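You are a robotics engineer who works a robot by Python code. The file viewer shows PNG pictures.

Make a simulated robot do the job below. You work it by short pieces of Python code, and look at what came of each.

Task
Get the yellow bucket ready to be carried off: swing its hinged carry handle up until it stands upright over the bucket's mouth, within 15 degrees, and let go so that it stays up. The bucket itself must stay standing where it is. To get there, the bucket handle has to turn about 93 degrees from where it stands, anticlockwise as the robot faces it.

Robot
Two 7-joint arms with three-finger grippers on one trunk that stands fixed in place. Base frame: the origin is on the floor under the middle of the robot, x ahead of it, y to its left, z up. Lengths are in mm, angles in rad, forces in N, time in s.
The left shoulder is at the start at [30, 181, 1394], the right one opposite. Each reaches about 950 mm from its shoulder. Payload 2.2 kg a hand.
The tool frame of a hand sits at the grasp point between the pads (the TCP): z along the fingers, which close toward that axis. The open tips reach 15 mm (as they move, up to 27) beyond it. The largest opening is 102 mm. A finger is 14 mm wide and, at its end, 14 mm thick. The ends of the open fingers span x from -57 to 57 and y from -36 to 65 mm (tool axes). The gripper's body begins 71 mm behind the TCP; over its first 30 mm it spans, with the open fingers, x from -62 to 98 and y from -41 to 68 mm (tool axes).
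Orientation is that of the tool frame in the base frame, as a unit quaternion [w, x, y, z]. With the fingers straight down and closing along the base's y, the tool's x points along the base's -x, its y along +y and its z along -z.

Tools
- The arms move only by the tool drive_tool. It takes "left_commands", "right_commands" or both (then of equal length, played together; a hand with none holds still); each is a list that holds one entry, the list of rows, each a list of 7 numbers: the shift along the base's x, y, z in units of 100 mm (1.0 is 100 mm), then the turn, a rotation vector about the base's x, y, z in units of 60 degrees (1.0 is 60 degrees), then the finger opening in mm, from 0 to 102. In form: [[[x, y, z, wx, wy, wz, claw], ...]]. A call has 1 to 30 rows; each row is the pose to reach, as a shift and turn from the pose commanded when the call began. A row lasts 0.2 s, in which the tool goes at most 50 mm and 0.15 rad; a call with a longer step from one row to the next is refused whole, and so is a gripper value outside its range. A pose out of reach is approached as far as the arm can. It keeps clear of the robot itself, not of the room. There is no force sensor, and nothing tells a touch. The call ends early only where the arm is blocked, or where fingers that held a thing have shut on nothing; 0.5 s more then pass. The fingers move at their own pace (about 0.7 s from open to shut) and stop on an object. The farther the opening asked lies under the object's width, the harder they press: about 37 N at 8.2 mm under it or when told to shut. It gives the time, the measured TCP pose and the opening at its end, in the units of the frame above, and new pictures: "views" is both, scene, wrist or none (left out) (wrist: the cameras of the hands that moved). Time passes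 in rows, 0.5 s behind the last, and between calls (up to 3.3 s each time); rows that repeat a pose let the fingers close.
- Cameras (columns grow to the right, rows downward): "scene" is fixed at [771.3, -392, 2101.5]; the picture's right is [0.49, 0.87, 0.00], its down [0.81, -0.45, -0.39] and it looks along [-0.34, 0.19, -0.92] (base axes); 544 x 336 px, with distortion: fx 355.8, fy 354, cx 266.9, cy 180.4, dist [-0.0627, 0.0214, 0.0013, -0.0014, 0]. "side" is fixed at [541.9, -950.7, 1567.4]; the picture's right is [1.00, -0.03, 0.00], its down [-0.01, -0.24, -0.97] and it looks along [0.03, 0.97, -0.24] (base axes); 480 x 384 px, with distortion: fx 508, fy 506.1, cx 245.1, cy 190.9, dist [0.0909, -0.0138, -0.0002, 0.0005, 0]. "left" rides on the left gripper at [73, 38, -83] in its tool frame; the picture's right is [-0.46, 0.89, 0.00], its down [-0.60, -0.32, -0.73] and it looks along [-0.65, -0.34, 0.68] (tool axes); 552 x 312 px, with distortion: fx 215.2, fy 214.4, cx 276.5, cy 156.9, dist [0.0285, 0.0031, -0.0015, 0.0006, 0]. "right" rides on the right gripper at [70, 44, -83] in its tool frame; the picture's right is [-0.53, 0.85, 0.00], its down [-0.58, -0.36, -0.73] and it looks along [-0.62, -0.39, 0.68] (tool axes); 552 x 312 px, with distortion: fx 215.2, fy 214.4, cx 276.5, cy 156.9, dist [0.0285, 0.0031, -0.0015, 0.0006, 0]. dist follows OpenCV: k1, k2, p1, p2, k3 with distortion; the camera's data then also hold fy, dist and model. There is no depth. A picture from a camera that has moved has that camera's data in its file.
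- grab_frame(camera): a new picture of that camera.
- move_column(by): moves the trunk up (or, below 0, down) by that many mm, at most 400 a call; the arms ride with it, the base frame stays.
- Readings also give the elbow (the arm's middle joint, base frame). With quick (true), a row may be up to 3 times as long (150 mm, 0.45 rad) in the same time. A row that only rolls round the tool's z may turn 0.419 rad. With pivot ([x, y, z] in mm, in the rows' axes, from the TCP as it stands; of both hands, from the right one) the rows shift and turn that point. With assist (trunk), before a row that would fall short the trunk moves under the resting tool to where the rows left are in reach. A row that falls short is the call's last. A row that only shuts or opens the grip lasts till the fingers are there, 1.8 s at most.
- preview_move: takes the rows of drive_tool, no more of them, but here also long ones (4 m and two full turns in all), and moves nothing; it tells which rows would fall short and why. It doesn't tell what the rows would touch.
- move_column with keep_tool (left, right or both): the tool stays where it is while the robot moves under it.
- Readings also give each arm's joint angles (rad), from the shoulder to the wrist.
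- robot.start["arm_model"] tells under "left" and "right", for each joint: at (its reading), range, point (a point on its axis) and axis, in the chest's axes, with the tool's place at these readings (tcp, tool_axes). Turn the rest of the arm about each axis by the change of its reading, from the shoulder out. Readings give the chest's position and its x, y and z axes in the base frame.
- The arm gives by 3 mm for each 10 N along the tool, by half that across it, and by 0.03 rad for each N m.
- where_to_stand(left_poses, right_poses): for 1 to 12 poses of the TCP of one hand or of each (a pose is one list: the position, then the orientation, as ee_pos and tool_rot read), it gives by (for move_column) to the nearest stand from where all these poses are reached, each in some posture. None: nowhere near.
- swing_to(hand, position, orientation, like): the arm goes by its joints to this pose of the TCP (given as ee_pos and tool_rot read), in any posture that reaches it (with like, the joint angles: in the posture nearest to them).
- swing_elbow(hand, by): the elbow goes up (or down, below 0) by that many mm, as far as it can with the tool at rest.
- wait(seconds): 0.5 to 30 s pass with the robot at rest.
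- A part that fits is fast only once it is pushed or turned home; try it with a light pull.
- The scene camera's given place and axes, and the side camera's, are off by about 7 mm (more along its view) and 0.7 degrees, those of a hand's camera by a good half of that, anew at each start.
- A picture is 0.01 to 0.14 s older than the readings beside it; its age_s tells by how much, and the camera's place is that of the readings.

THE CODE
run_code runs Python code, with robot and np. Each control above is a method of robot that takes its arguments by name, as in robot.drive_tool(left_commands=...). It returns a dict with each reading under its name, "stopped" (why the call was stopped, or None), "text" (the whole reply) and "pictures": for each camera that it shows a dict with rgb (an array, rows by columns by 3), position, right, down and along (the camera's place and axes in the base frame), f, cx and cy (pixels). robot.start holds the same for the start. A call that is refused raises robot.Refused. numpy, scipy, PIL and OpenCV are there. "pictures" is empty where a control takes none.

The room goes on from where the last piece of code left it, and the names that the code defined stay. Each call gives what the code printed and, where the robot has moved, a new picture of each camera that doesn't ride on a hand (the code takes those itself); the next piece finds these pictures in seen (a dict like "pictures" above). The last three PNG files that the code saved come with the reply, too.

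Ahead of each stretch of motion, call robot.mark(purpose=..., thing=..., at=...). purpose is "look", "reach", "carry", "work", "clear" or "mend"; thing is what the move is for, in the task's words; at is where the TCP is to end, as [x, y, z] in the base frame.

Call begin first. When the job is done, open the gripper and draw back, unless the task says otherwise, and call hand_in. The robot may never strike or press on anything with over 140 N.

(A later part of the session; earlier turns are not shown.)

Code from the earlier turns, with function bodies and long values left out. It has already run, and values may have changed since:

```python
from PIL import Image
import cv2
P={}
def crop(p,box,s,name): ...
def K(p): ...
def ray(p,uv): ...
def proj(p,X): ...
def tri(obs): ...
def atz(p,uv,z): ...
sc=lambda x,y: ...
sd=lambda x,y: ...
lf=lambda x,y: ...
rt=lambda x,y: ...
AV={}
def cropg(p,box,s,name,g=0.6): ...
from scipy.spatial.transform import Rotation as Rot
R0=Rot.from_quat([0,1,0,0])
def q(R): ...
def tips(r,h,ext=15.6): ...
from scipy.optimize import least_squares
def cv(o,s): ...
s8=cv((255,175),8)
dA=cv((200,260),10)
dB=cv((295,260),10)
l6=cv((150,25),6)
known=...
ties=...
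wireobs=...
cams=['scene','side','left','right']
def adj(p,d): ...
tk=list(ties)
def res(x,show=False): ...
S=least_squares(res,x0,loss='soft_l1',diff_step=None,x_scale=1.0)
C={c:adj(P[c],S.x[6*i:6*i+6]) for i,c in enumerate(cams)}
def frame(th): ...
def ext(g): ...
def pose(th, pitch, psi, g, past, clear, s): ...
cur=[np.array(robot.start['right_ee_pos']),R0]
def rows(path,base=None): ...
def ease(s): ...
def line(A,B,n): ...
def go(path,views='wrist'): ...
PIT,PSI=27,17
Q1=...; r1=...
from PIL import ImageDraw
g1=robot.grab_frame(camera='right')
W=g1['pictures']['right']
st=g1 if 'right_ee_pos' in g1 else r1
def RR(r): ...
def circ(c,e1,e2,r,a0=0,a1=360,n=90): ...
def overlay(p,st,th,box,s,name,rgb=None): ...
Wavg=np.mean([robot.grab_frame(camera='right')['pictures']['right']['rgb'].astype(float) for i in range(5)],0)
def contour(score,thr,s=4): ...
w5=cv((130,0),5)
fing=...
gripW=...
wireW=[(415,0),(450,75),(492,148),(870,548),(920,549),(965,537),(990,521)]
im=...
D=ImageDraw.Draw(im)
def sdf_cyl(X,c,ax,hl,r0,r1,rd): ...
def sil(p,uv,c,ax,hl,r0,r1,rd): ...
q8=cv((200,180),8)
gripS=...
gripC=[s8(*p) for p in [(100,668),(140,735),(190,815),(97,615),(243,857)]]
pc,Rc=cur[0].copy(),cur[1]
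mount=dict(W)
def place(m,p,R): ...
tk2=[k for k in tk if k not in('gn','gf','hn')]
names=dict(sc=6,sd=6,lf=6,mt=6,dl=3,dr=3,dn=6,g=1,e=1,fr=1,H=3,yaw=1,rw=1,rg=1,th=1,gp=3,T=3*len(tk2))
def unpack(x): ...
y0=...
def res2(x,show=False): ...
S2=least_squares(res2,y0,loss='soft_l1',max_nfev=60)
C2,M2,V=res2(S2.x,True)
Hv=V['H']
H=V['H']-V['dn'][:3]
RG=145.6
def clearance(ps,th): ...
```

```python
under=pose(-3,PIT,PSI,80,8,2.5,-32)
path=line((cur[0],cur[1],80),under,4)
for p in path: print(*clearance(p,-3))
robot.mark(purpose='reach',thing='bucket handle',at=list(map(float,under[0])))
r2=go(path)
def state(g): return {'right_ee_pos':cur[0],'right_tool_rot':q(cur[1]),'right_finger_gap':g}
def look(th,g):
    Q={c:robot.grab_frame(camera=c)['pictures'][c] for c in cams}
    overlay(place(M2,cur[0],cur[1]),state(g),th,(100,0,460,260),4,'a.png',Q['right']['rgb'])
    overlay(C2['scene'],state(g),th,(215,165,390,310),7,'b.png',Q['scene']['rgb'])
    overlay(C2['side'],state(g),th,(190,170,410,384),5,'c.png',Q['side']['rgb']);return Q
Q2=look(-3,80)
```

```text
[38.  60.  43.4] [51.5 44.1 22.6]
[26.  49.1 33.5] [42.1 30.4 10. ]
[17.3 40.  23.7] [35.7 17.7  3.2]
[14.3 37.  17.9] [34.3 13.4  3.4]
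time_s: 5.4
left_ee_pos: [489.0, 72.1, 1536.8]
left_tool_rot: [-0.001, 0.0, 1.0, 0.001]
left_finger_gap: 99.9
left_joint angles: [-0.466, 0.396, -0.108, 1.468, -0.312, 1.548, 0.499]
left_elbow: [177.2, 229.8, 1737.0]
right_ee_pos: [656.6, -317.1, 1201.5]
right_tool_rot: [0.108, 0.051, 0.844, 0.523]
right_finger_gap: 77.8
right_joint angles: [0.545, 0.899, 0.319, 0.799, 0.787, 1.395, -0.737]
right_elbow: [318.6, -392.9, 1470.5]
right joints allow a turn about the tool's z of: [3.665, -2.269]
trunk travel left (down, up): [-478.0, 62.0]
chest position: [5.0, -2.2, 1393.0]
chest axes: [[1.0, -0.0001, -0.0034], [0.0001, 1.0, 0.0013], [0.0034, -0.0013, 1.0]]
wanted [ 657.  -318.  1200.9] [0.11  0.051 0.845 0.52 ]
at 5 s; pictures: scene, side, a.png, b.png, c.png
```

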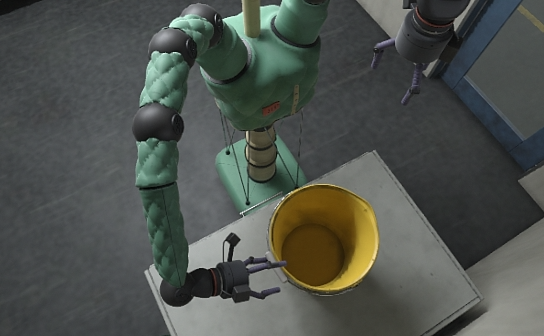

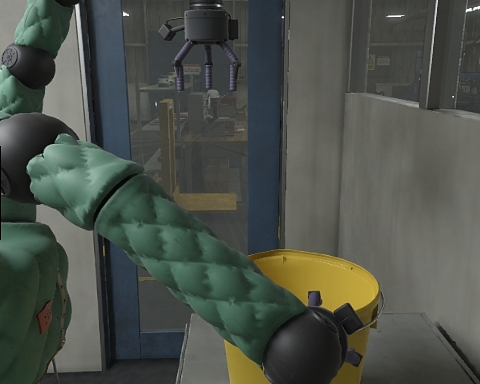

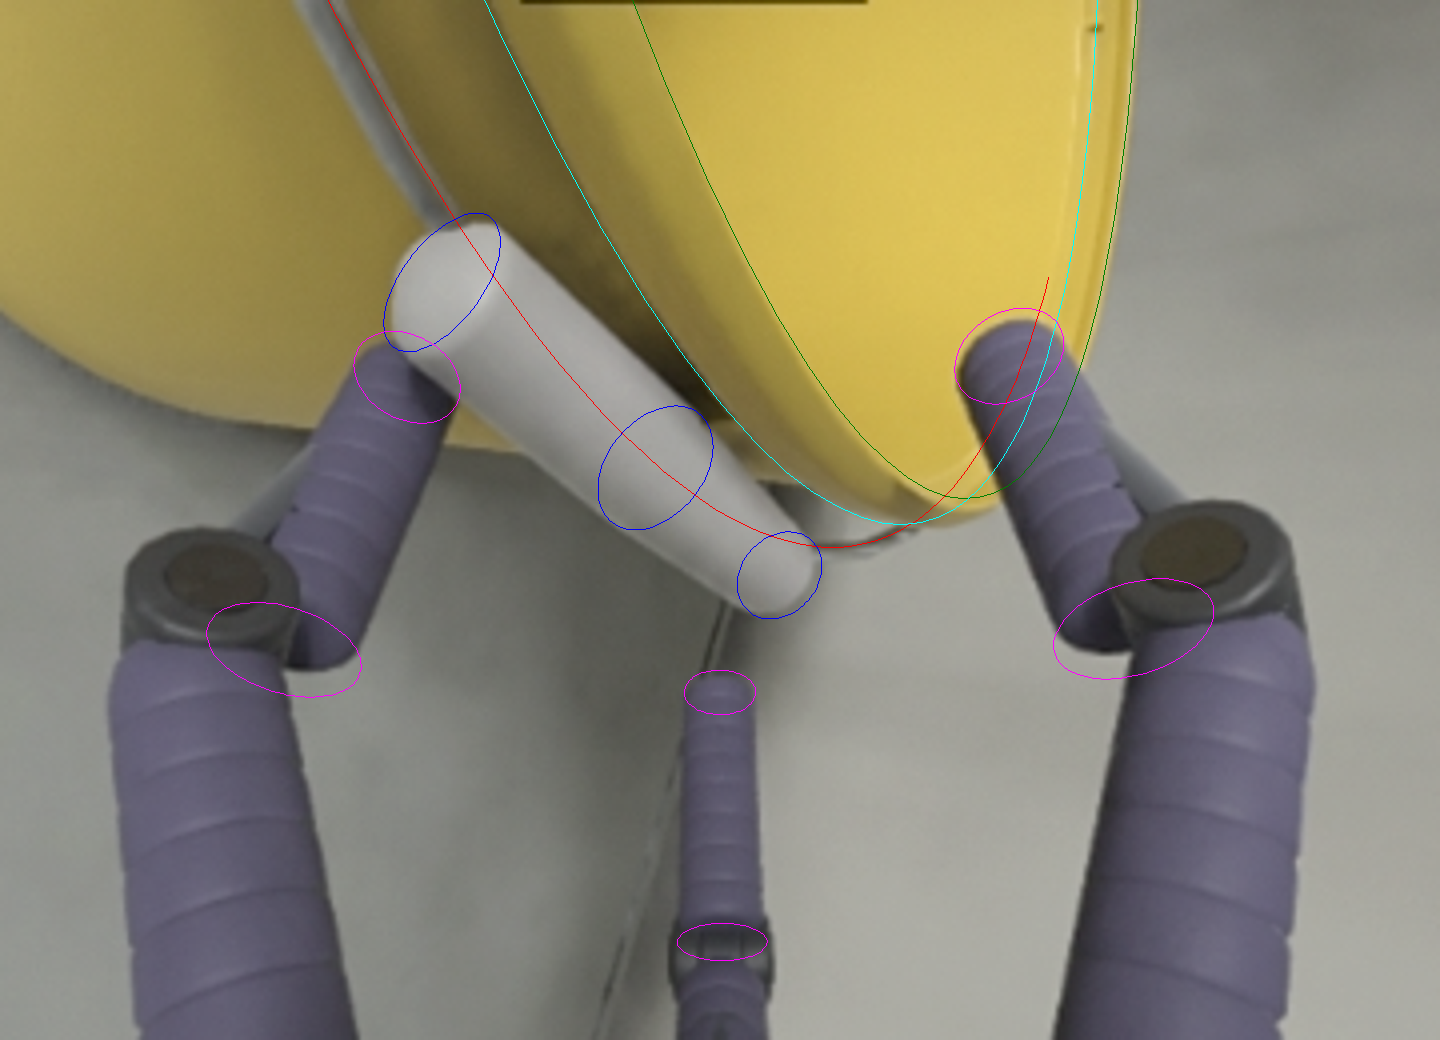

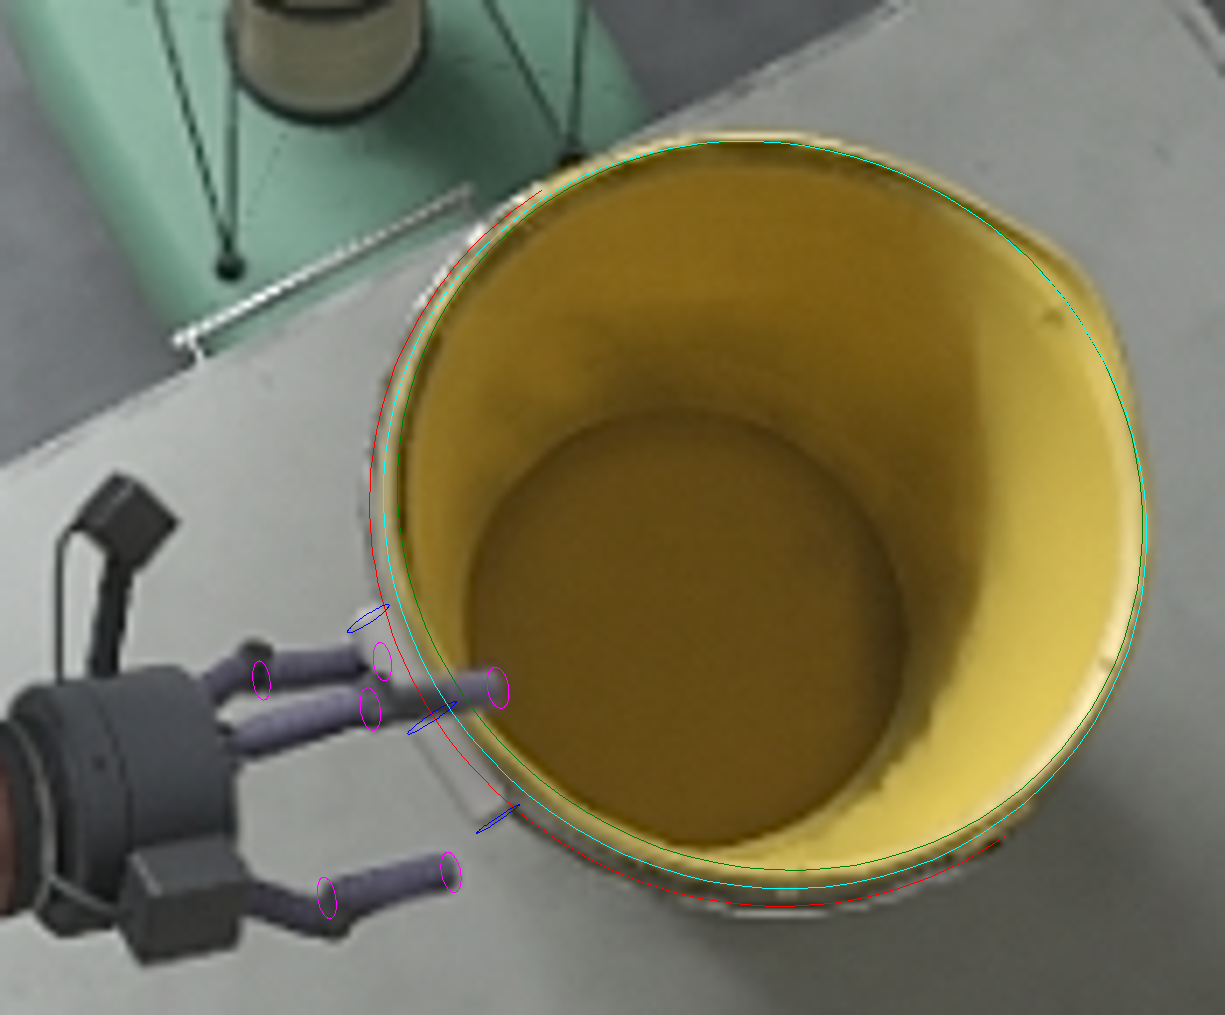

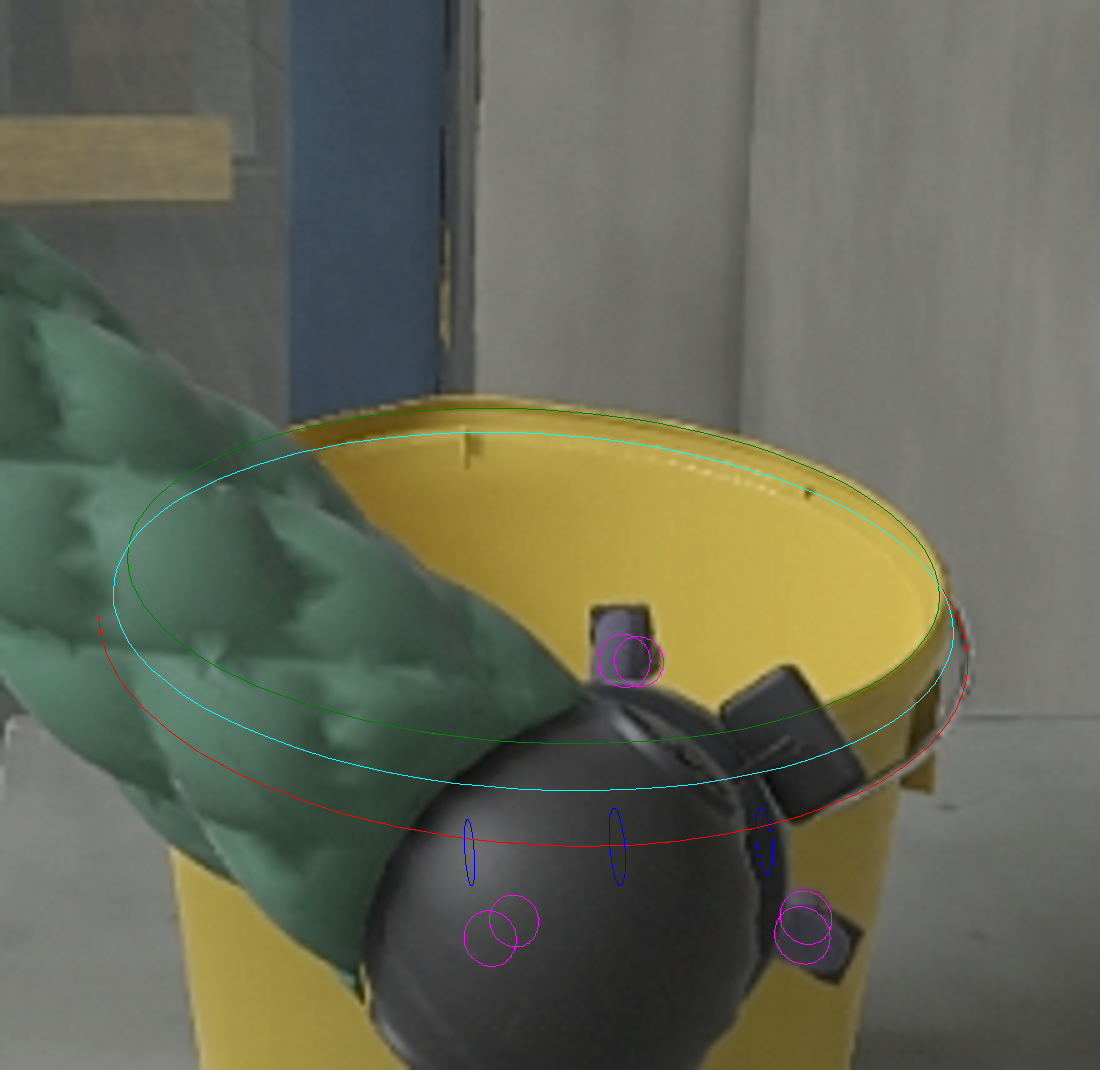

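```python
plan=[(-2,27,8,0,-32,80),(1.5,27,8,-1,-32,80),(6,28,8,-1,-32,80),(10.5,29,7.5,-1,-32,75),(15,30,7.5,-1,-31,69),(19.5,31.5,8.5,-1,-30,63),(24,33,11,-1,-29,57),(28.5,35,15,-.8,-28,51),(32.5,36.5,19,-.7,-27,45),(36,38,22,-.6,-26,40),(38.7,39.3,23.5,-.5,-25,35),(40,40,24,-.5,-25,31)]
path=[pose(th,pit,PSI,g,past,cl,s) for th,pit,past,cl,s,g in plan]
for p,pl in zip(path,plan): print(pl[0],p[0].round(),*clearance(p,pl[0]))
rest=[pose(th,th,PSI,31,24,-.5,-25) for th in [50,60,70,80,90]]
pv=robot.preview_move(right_commands=rows(path+rest))['text'];print(pv)
if 'every row is in reach' in pv:
    robot.mark(purpose='work',thing='bucket handle',at=list(map(float,path[-1][0])))
    r3=go(path);Q3=look(40,31)
```

```text
-2 [ 657. -317. 1206.] [19.1 34.1 16.9] [36.8 11.8  0.9]
1.5 [ 657. -317. 1215.] [28.9 30.9 14.9] [37.8 11.2 -0.1]
6 [ 657. -315. 1227.] [40.1 29.7  7. ] [37.8 11.2 -0.1]
10.5 [ 654. -315. 1238.] [47.7 26.6  5.1] [34.   9.8 -0.1]
15 [ 652. -313. 1248.] [54.4 25.   4.2] [29.4  8.4 -0.1]
19.5 [ 651. -310. 1258.] [60.6 25.9  7.2] [24.7  6.4 -0.2]
24 [ 649. -304. 1267.] [66.1 28.6 15.2] [20.   3.6 -0.3]
28.5 [ 648. -296. 1274.] [70.9 33.2 23.2] [15.3  0.7 -0.1]
32.5 [ 647. -288. 1279.] [74.8 38.6 30.1] [10.7 -0.  -0.1]
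36 [ 647. -281. 1284.] [78.5 43.6 37. ] [ 6.8 -0.1 -0. ]
38.7 [ 646. -277. 1287.] [80.7 48.  42.8] [ 3.  -0.2  0. ]
40 [ 644. -274. 1289.] [80.5 50.2 45.7] [ 0.  -0.4  0. ]
every row is in reach
time_s: 8.2
left_ee_pos: [489.1, 72.2, 1536.4]
left_tool_rot: [-0.001, 0.0, 1.0, 0.001]
left_finger_gap: 99.9
left_joint angles: [-0.466, 0.398, -0.108, 1.468, -0.312, 1.548, 0.499]
left_elbow: [177.2, 229.8, 1737.0]
right_ee_pos: [643.5, -274.2, 1289.7]
right_tool_rot: [0.122, 0.036, 0.897, 0.424]
right_finger_gap: 28.9
right_joint angles: [0.4, 0.538, 0.407, 1.066, 0.648, 1.171, -0.642]
right_elbow: [278.4, -362.3, 1584.5]
right joints allow a turn about the tool's z of: [3.665, -2.443]
trunk travel left (down, up): [-478.0, 62.0]
chest position: [4.9, -1.8, 1393.0]
chest axes: [[1.0, 0.0, -0.0033], [0.0, 1.0, 0.001], [0.0033, -0.001, 1.0]]
wanted [ 644.1 -274.4 1288.7] [0.121 0.035 0.898 0.422]
at 8 s; pictures: scene, side, a.png, b.png, c.png
```

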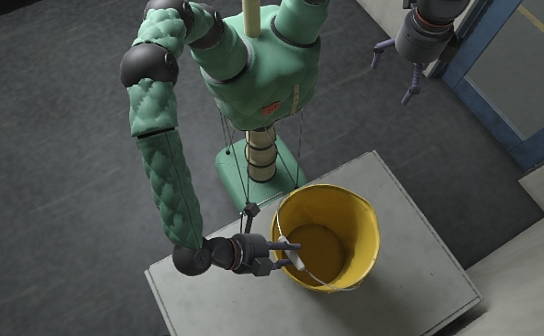

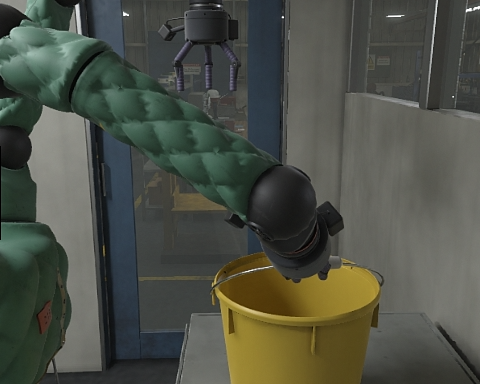

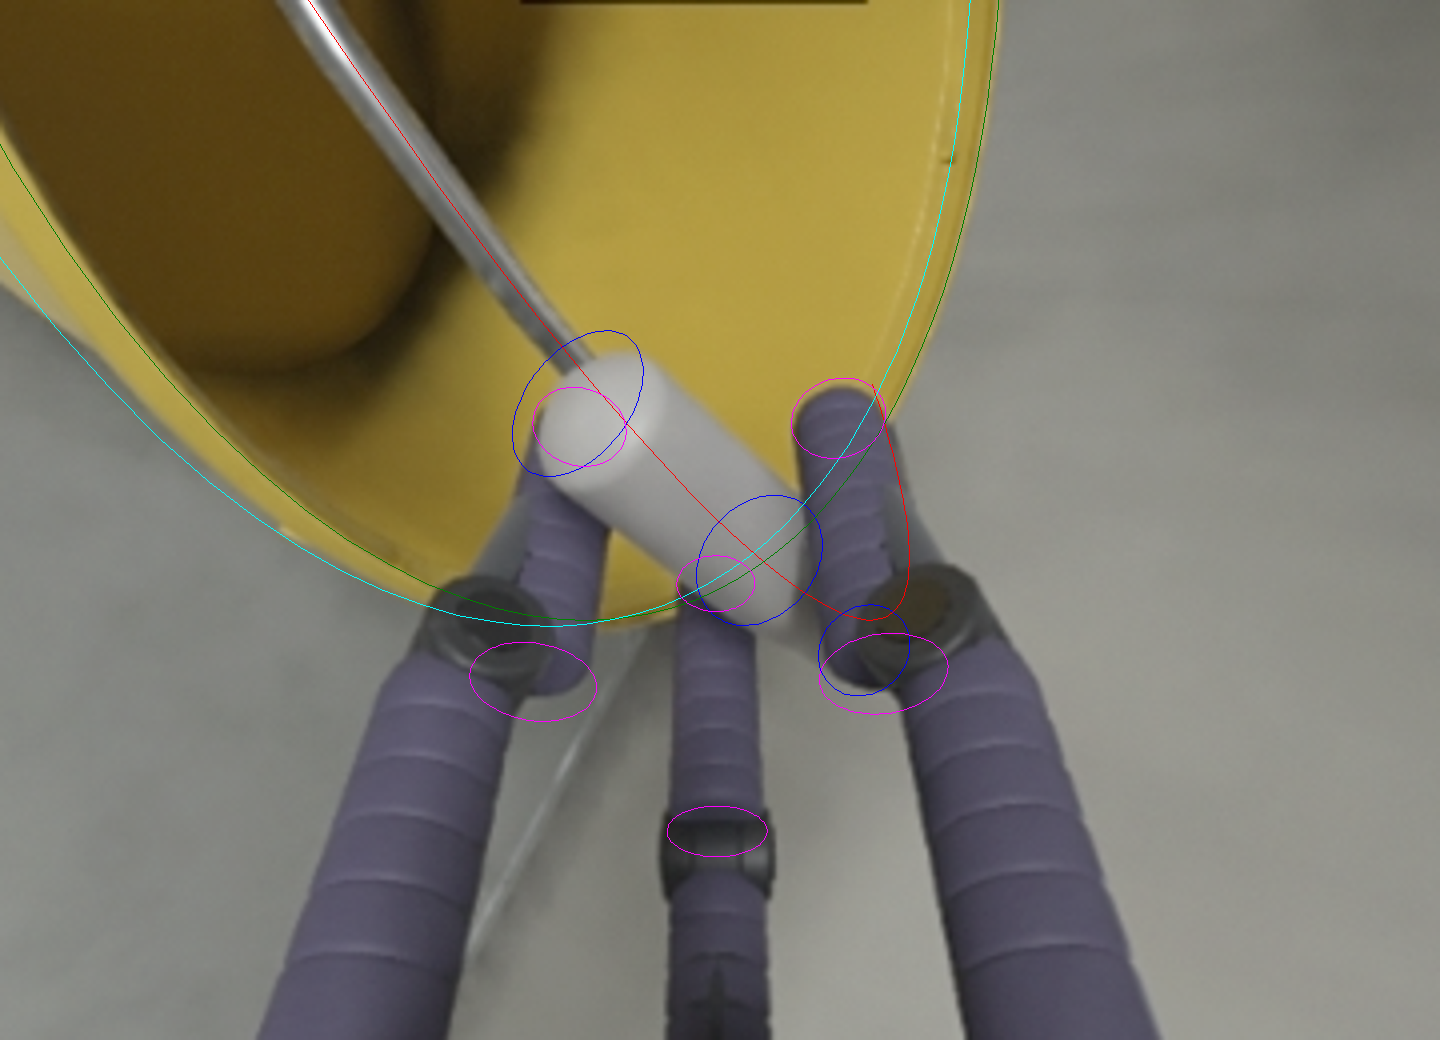

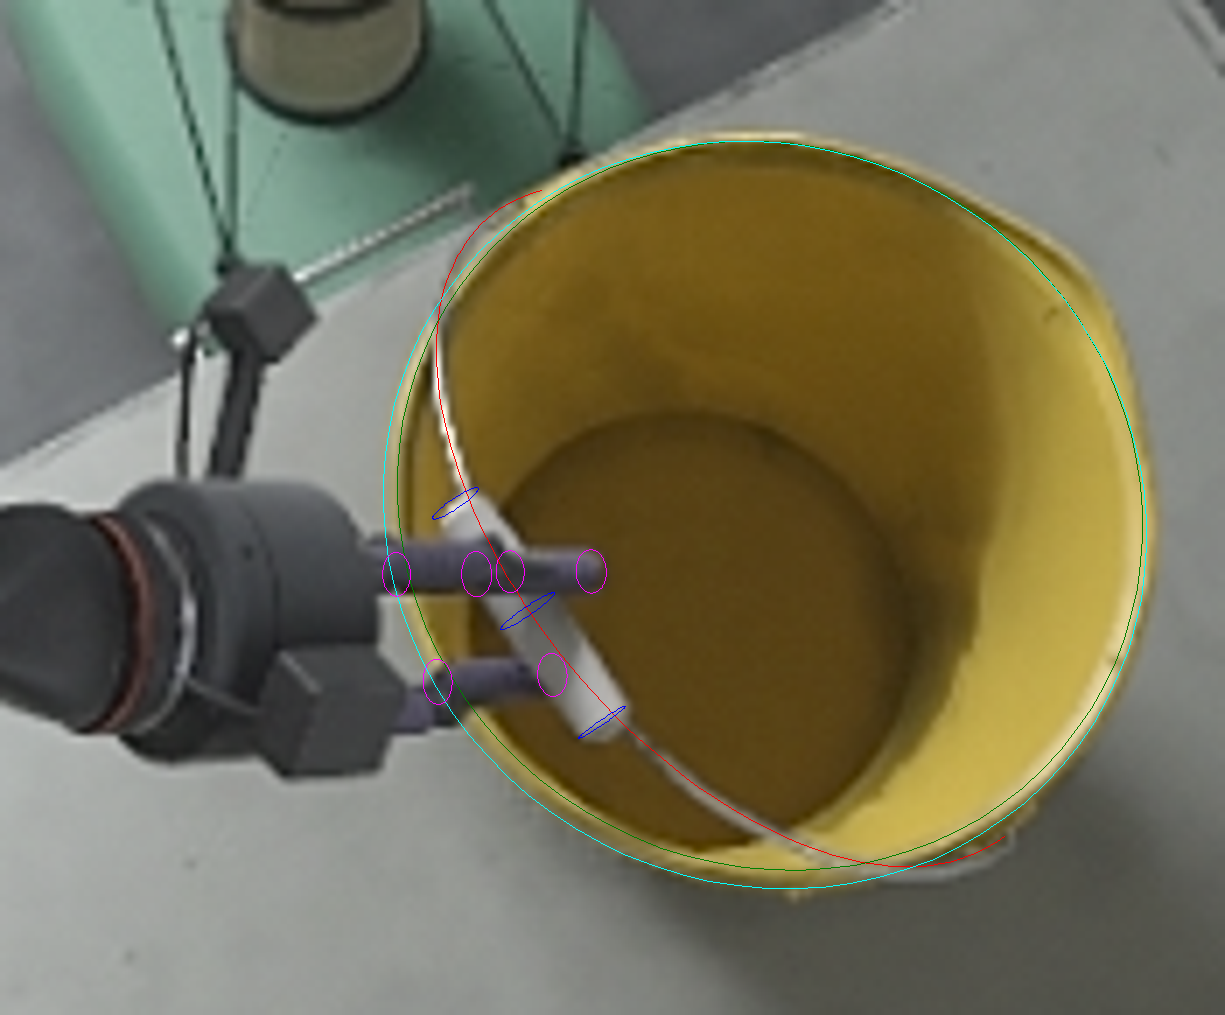

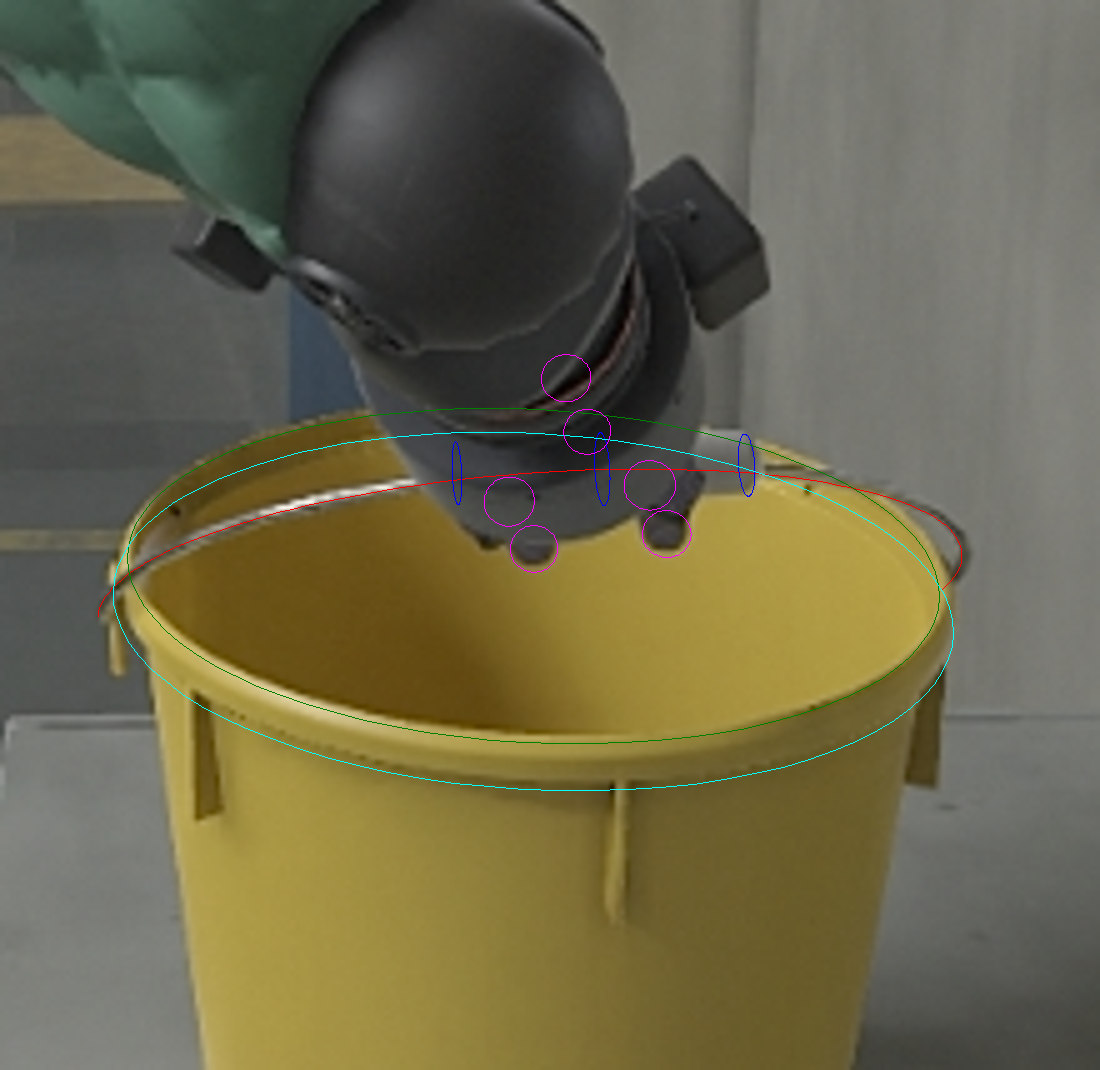

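```python
def yel(rgb):
    a=np.asarray(rgb,float)+1;a=cv2.GaussianBlur(a,(0,0),.7);return (a[...,0]-a[...,2])/(a[...,0]+a[...,2])
def shift(A,B,uv,w=7,s=8):
    x,y=int(round(uv[0])),int(round(uv[1]));g=lambda I,w:cv2.resize(np.asarray(I,np.float32).mean(2)[y-w:y+w+1,x-w:x+w+1],None,fx=s,fy=s,interpolation=cv2.INTER_CUBIC)
    m=cv2.matchTemplate(g(B,w+6),g(A,w),cv2.TM_CCOEFF_NORMED);_,v,_,l=cv2.minMaxLoc(m);return np.round(np.array(l)/s-6,2),round(v,2)
def report(Q):
    for c,pts in [('scene',[s8(888,278),s8(945,680),s8(540,76),s8(985,520),s8(460,388),s8(715,640)]),('side',[sd(465,140),sd(810,190),sd(175,210),sd(200,505),sd(920,485),sd(190,690),sd(865,690)]),('left',[l6(480,78),l6(370,215),l6(715,410),l6(660,180),l6(480,825),l6(780,590),l6(310,170)])]:
        print(c,[shift(AV[c]['rgb'],Q[c]['rgb'],p,5) for p in pts])
report(Q3)
im=[]
for c,b in [('scene',(250,170,400,320)),('left',(150,25,300,175))]:
    A=yel(AV[c]['rgb']);B=yel(Q3[c]['rgb']);X=np.clip(np.stack([A,B,B],2)*350,0,255).astype(np.uint8)[b[1]:b[3],b[0]:b[2]];im.append(cv2.resize(X,None,fx=5,fy=5,interpolation=cv2.INTER_CUBIC))
Image.fromarray(np.hstack(im)).save('a.png')
```

```text
scene [(array([ 0.38, -0.38]), 0.94), (array([ 1.  , -0.25]), 0.98), (array([0.62, 0.12]), 0.98), (array([ 1.  , -0.12]), 0.95), (array([0.75, 0.  ]), 0.96), (array([0.5 , 2.38]), 0.94)]
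side [(array([ 4.88, -3.75]), 0.19), (array([-0.12, -0.5 ]), 0.61), (array([ 0.  , -0.12]), 0.66), (array([1.62, 0.  ]), 0.98), (array([ 0.75, -1.12]), 0.84), (array([ 0.88, -0.25]), 0.99), (array([0.  , 2.25]), 0.94)]
left [(array([0.75, 0.5 ]), 0.99), (array([0.12, 0.62]), 0.99), (array([0.62, 0.12]), 0.99), (array([0.5, 0.5]), 0.99), (array([ 5.75, -1.38]), 0.6), (array([0.88, 1.25]), 1.0), (array([ 5.62, -4.12]), 0.99)]
at 8 s; pictures: a.png
```

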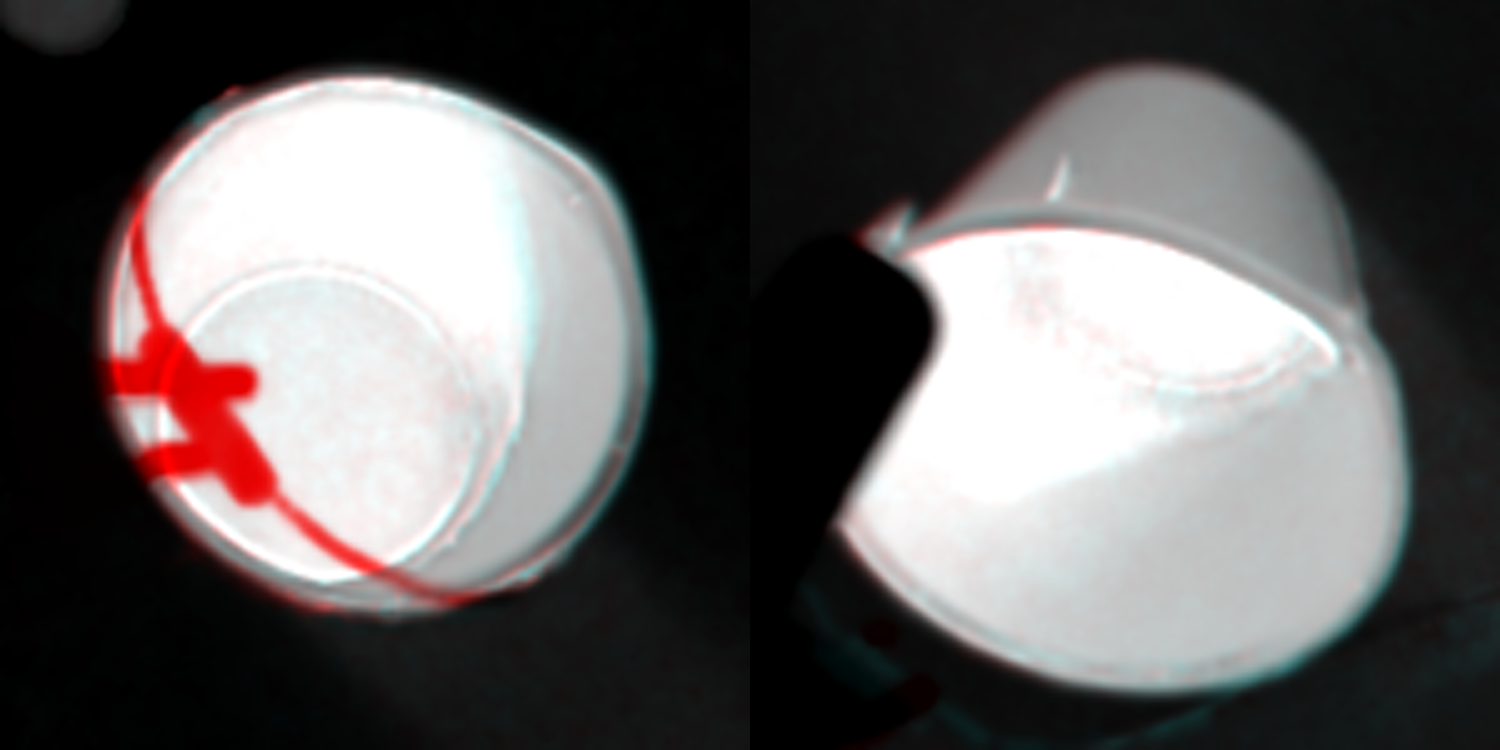

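```python
H=H+[1.1,1.7,0];yaw=np.radians(4.2)
a,_,_=frame(0);p0,Rb=cur[0].copy(),cur[1]
path=[]
for i in range(1,11):
    Rr=Rot.from_rotvec(-a*np.radians(50)*ease(i/10));path.append((H+Rr.apply(p0-H),Rr*Rb,31))
pv=robot.preview_move(right_commands=rows(path))['text'];print(pv)
if 'every row is in reach' in pv:
    robot.mark(purpose='work',thing='bucket handle',at=list(map(float,path[-1][0])))
    r4=go(path);Q4=look(90,31);report(Q4)
```

```text
every row is in reach
time_s: 10.8
left_ee_pos: [489.6, 73.1, 1537.2]
left_tool_rot: [-0.001, 0.0, 1.0, 0.001]
left_finger_gap: 99.9
left_joint angles: [-0.466, 0.398, -0.108, 1.466, -0.312, 1.548, 0.499]
left_elbow: [171.3, 229.8, 1738.7]
right_ee_pos: [636.8, -155.3, 1352.3]
right_tool_rot: [0.154, -0.03, 0.988, 0.005]
right_finger_gap: 28.9
right_joint angles: [-0.152, 0.295, 0.482, 1.276, -0.478, 0.871, 0.305]
right_elbow: [242.3, -251.7, 1674.9]
right joints allow a turn about the tool's z of: [2.793, -3.316]
trunk travel left (down, up): [-478.0, 62.0]
chest position: [4.7, -0.1, 1393.3]
chest axes: [[1.0, 0.0, -0.0031], [0.0, 1.0, 0.0003], [0.0031, -0.0003, 1.0]]
wanted [ 635.6 -158.  1349. ] [ 0.152 -0.033  0.988  0.005]
scene [(array([ 0.25, -0.5 ]), 0.94), (array([ 1.12, -0.62]), 0.99), (array([ 6.  , -0.25]), 0.62), (array([0.62, 2.75]), 0.95), (array([-0.38,  0.  ]), 0.98), (array([0.62, 0.  ]), 0.93)]
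side [(array([-0.12, -0.25]), 0.93), (array([-0.12, -0.75]), 0.9), (array([ 0.12, -0.12]), 0.8), (array([1.62, 0.  ]), 0.98), (array([ 0.62, -1.  ]), 0.83), (array([ 0.88, -0.12]), 0.99), (array([ 0.75, -1.75]), 0.94)]
left [(array([0.38, 0.62]), 0.99), (array([-0.12,  0.88]), 0.99), (array([0.12, 0.  ]), 0.99), (array([0.38, 0.38]), 0.99), (array([0.75, 0.25]), 0.72), (array([0.38, 0.62]), 1.0), (array([ 5.38, -4.  ]), 0.99)]
at 11 s; pictures: scene, side, a.png, b.png, c.png
```

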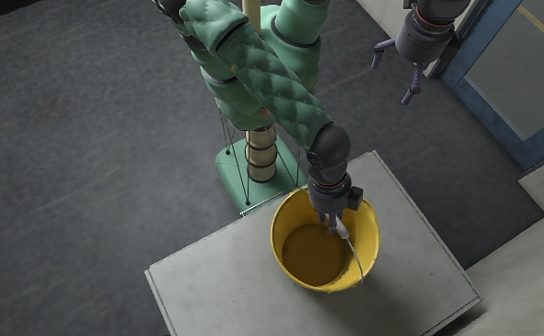

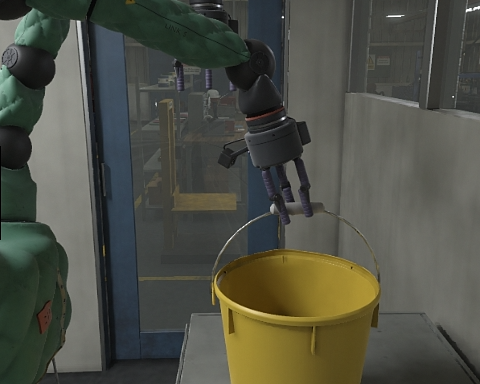

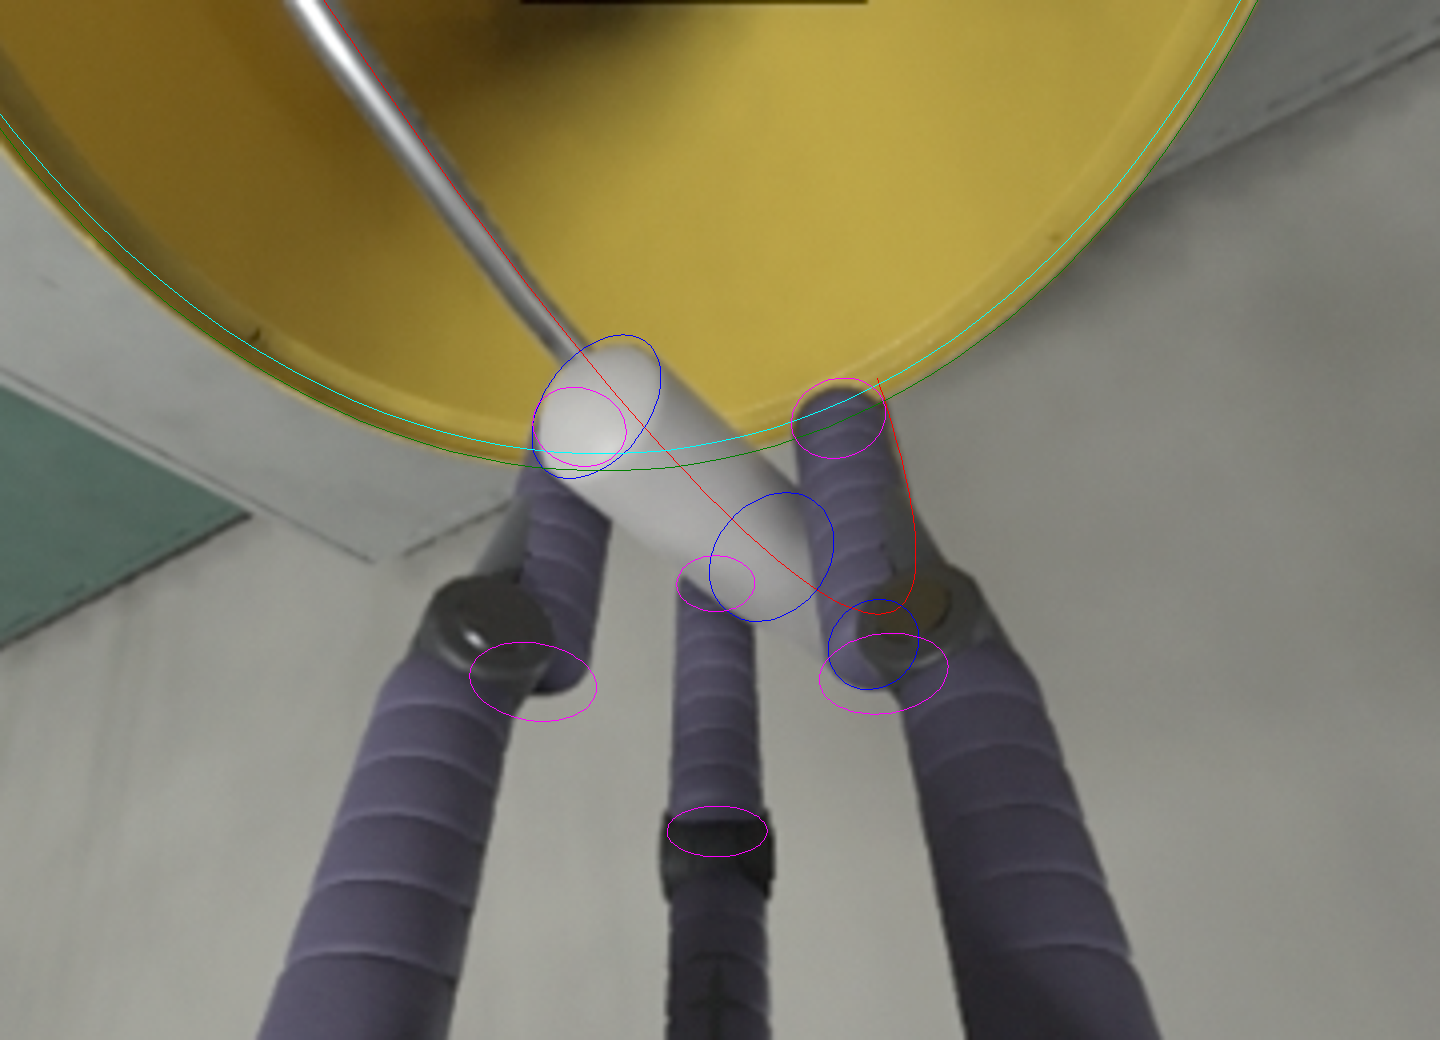

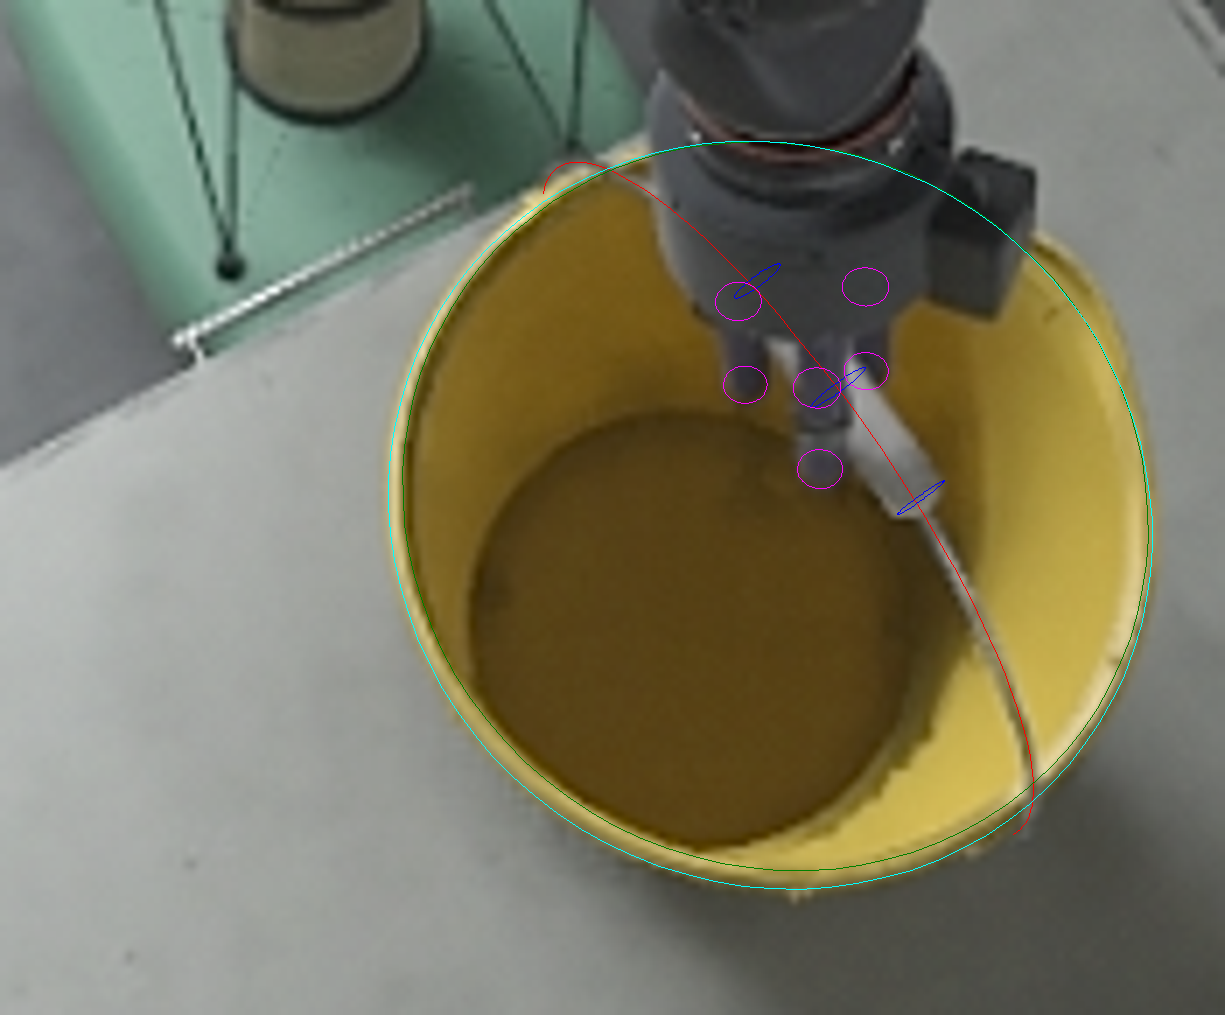

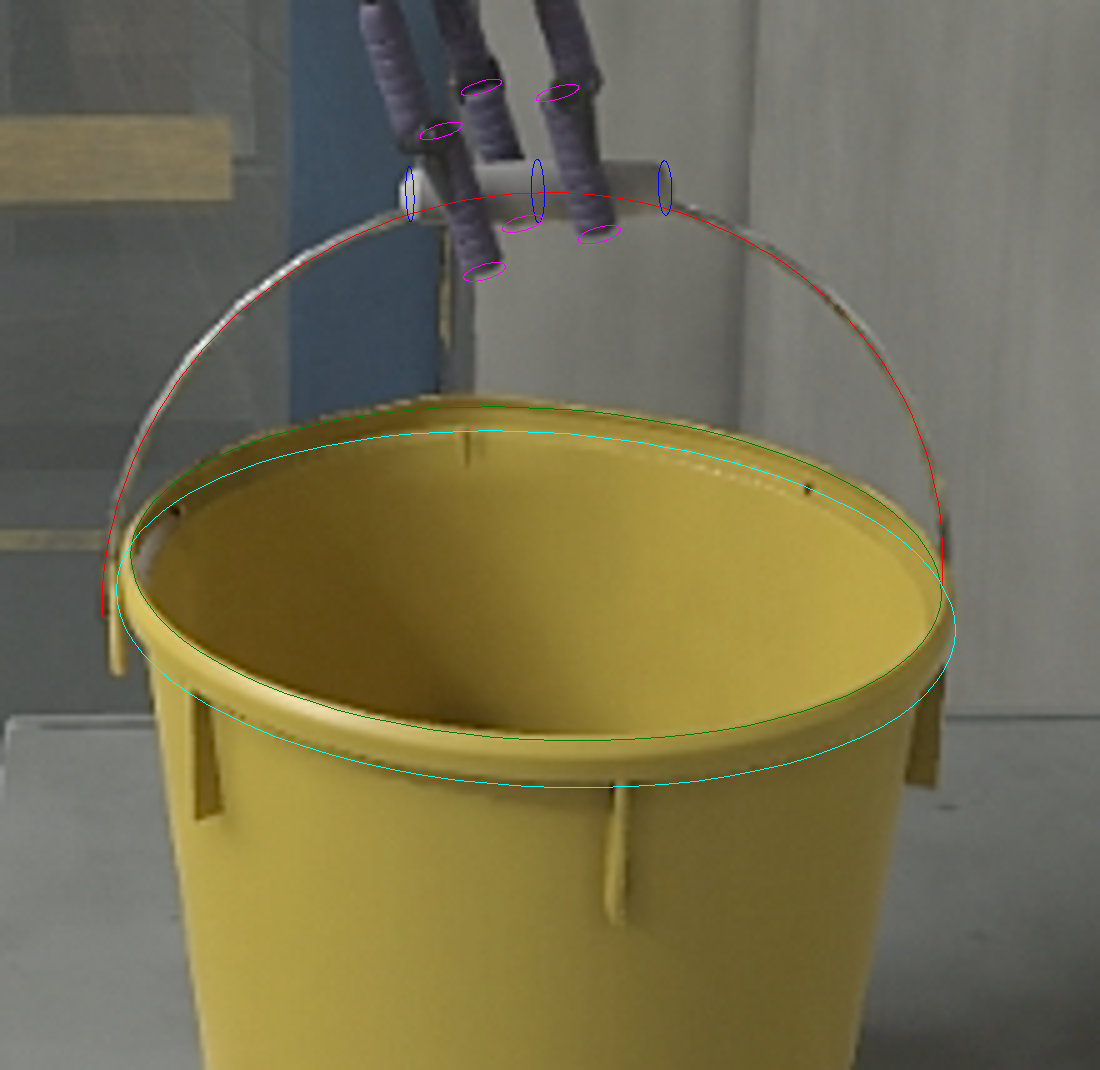

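```python
p0,Rb=cur[0].copy(),cur[1]
end=(p0-Rb.apply([0,0,140]),Rb,70)
path=[(p0,Rb,70)]+line((p0,Rb,70),end,6)
pv=robot.preview_move(right_commands=rows(path))['text'];print(pv)
if 'every row is in reach' in pv:
    robot.mark(purpose='clear',thing='bucket handle',at=list(map(float,end[0])))
    r5=go(path);Q5=look(90,70);report(Q5)
```

```text
every row is in reach
time_s: 14.0
left_ee_pos: [489.6, 73.1, 1537.1]
left_tool_rot: [-0.001, 0.0, 1.0, 0.001]
left_finger_gap: 99.9
left_joint angles: [-0.466, 0.4, -0.108, 1.466, -0.312, 1.548, 0.499]
left_elbow: [175.4, 227.7, 1738.8]
right_ee_pos: [590.9, -159.3, 1483.0]
right_tool_rot: [0.154, -0.03, 0.988, 0.005]
right_finger_gap: 67.5
right_joint angles: [-0.248, 0.162, 0.368, 1.272, -0.426, 1.136, 0.272]
right_elbow: [181.6, -254.9, 1712.7]
right joints allow a turn about the tool's z of: [2.793, -3.142]
trunk travel left (down, up): [-478.0, 62.0]
chest position: [4.4, -0.1, 1393.3]
chest axes: [[1.0, 0.0, -0.003], [0.0, 1.0, 0.0003], [0.003, -0.0003, 1.0]]
wanted [ 593.6 -160.7 1482.5] [ 0.152 -0.033  0.988  0.005]
scene [(array([ 0.25, -0.5 ]), 0.96), (array([ 1.12, -0.5 ]), 0.99), (array([-1.12,  0.12]), 0.97), (array([0.62, 2.12]), 0.95), (array([0.62, 0.  ]), 0.97), (array([0.62, 0.38]), 0.94)]
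side [(array([-0.12, -0.25]), 0.93), (array([-0.12, -0.75]), 0.92), (array([ 0.12, -0.12]), 0.79), (array([1.62, 0.  ]), 0.98), (array([ 0.62, -1.  ]), 0.83), (array([ 0.88, -0.12]), 0.99), (array([ 1.  , -2.75]), 0.93)]
left [(array([0.12, 0.62]), 0.99), (array([-0.12,  1.  ]), 0.99), (array([0.12, 0.  ]), 0.99), (array([0.5 , 0.62]), 0.99), (array([0.75, 0.25]), 0.75), (array([0.38, 0.88]), 1.0), (array([ 5.38, -4.  ]), 0.99)]
at 14 s; pictures: scene, side, a.png, b.png, c.png
```

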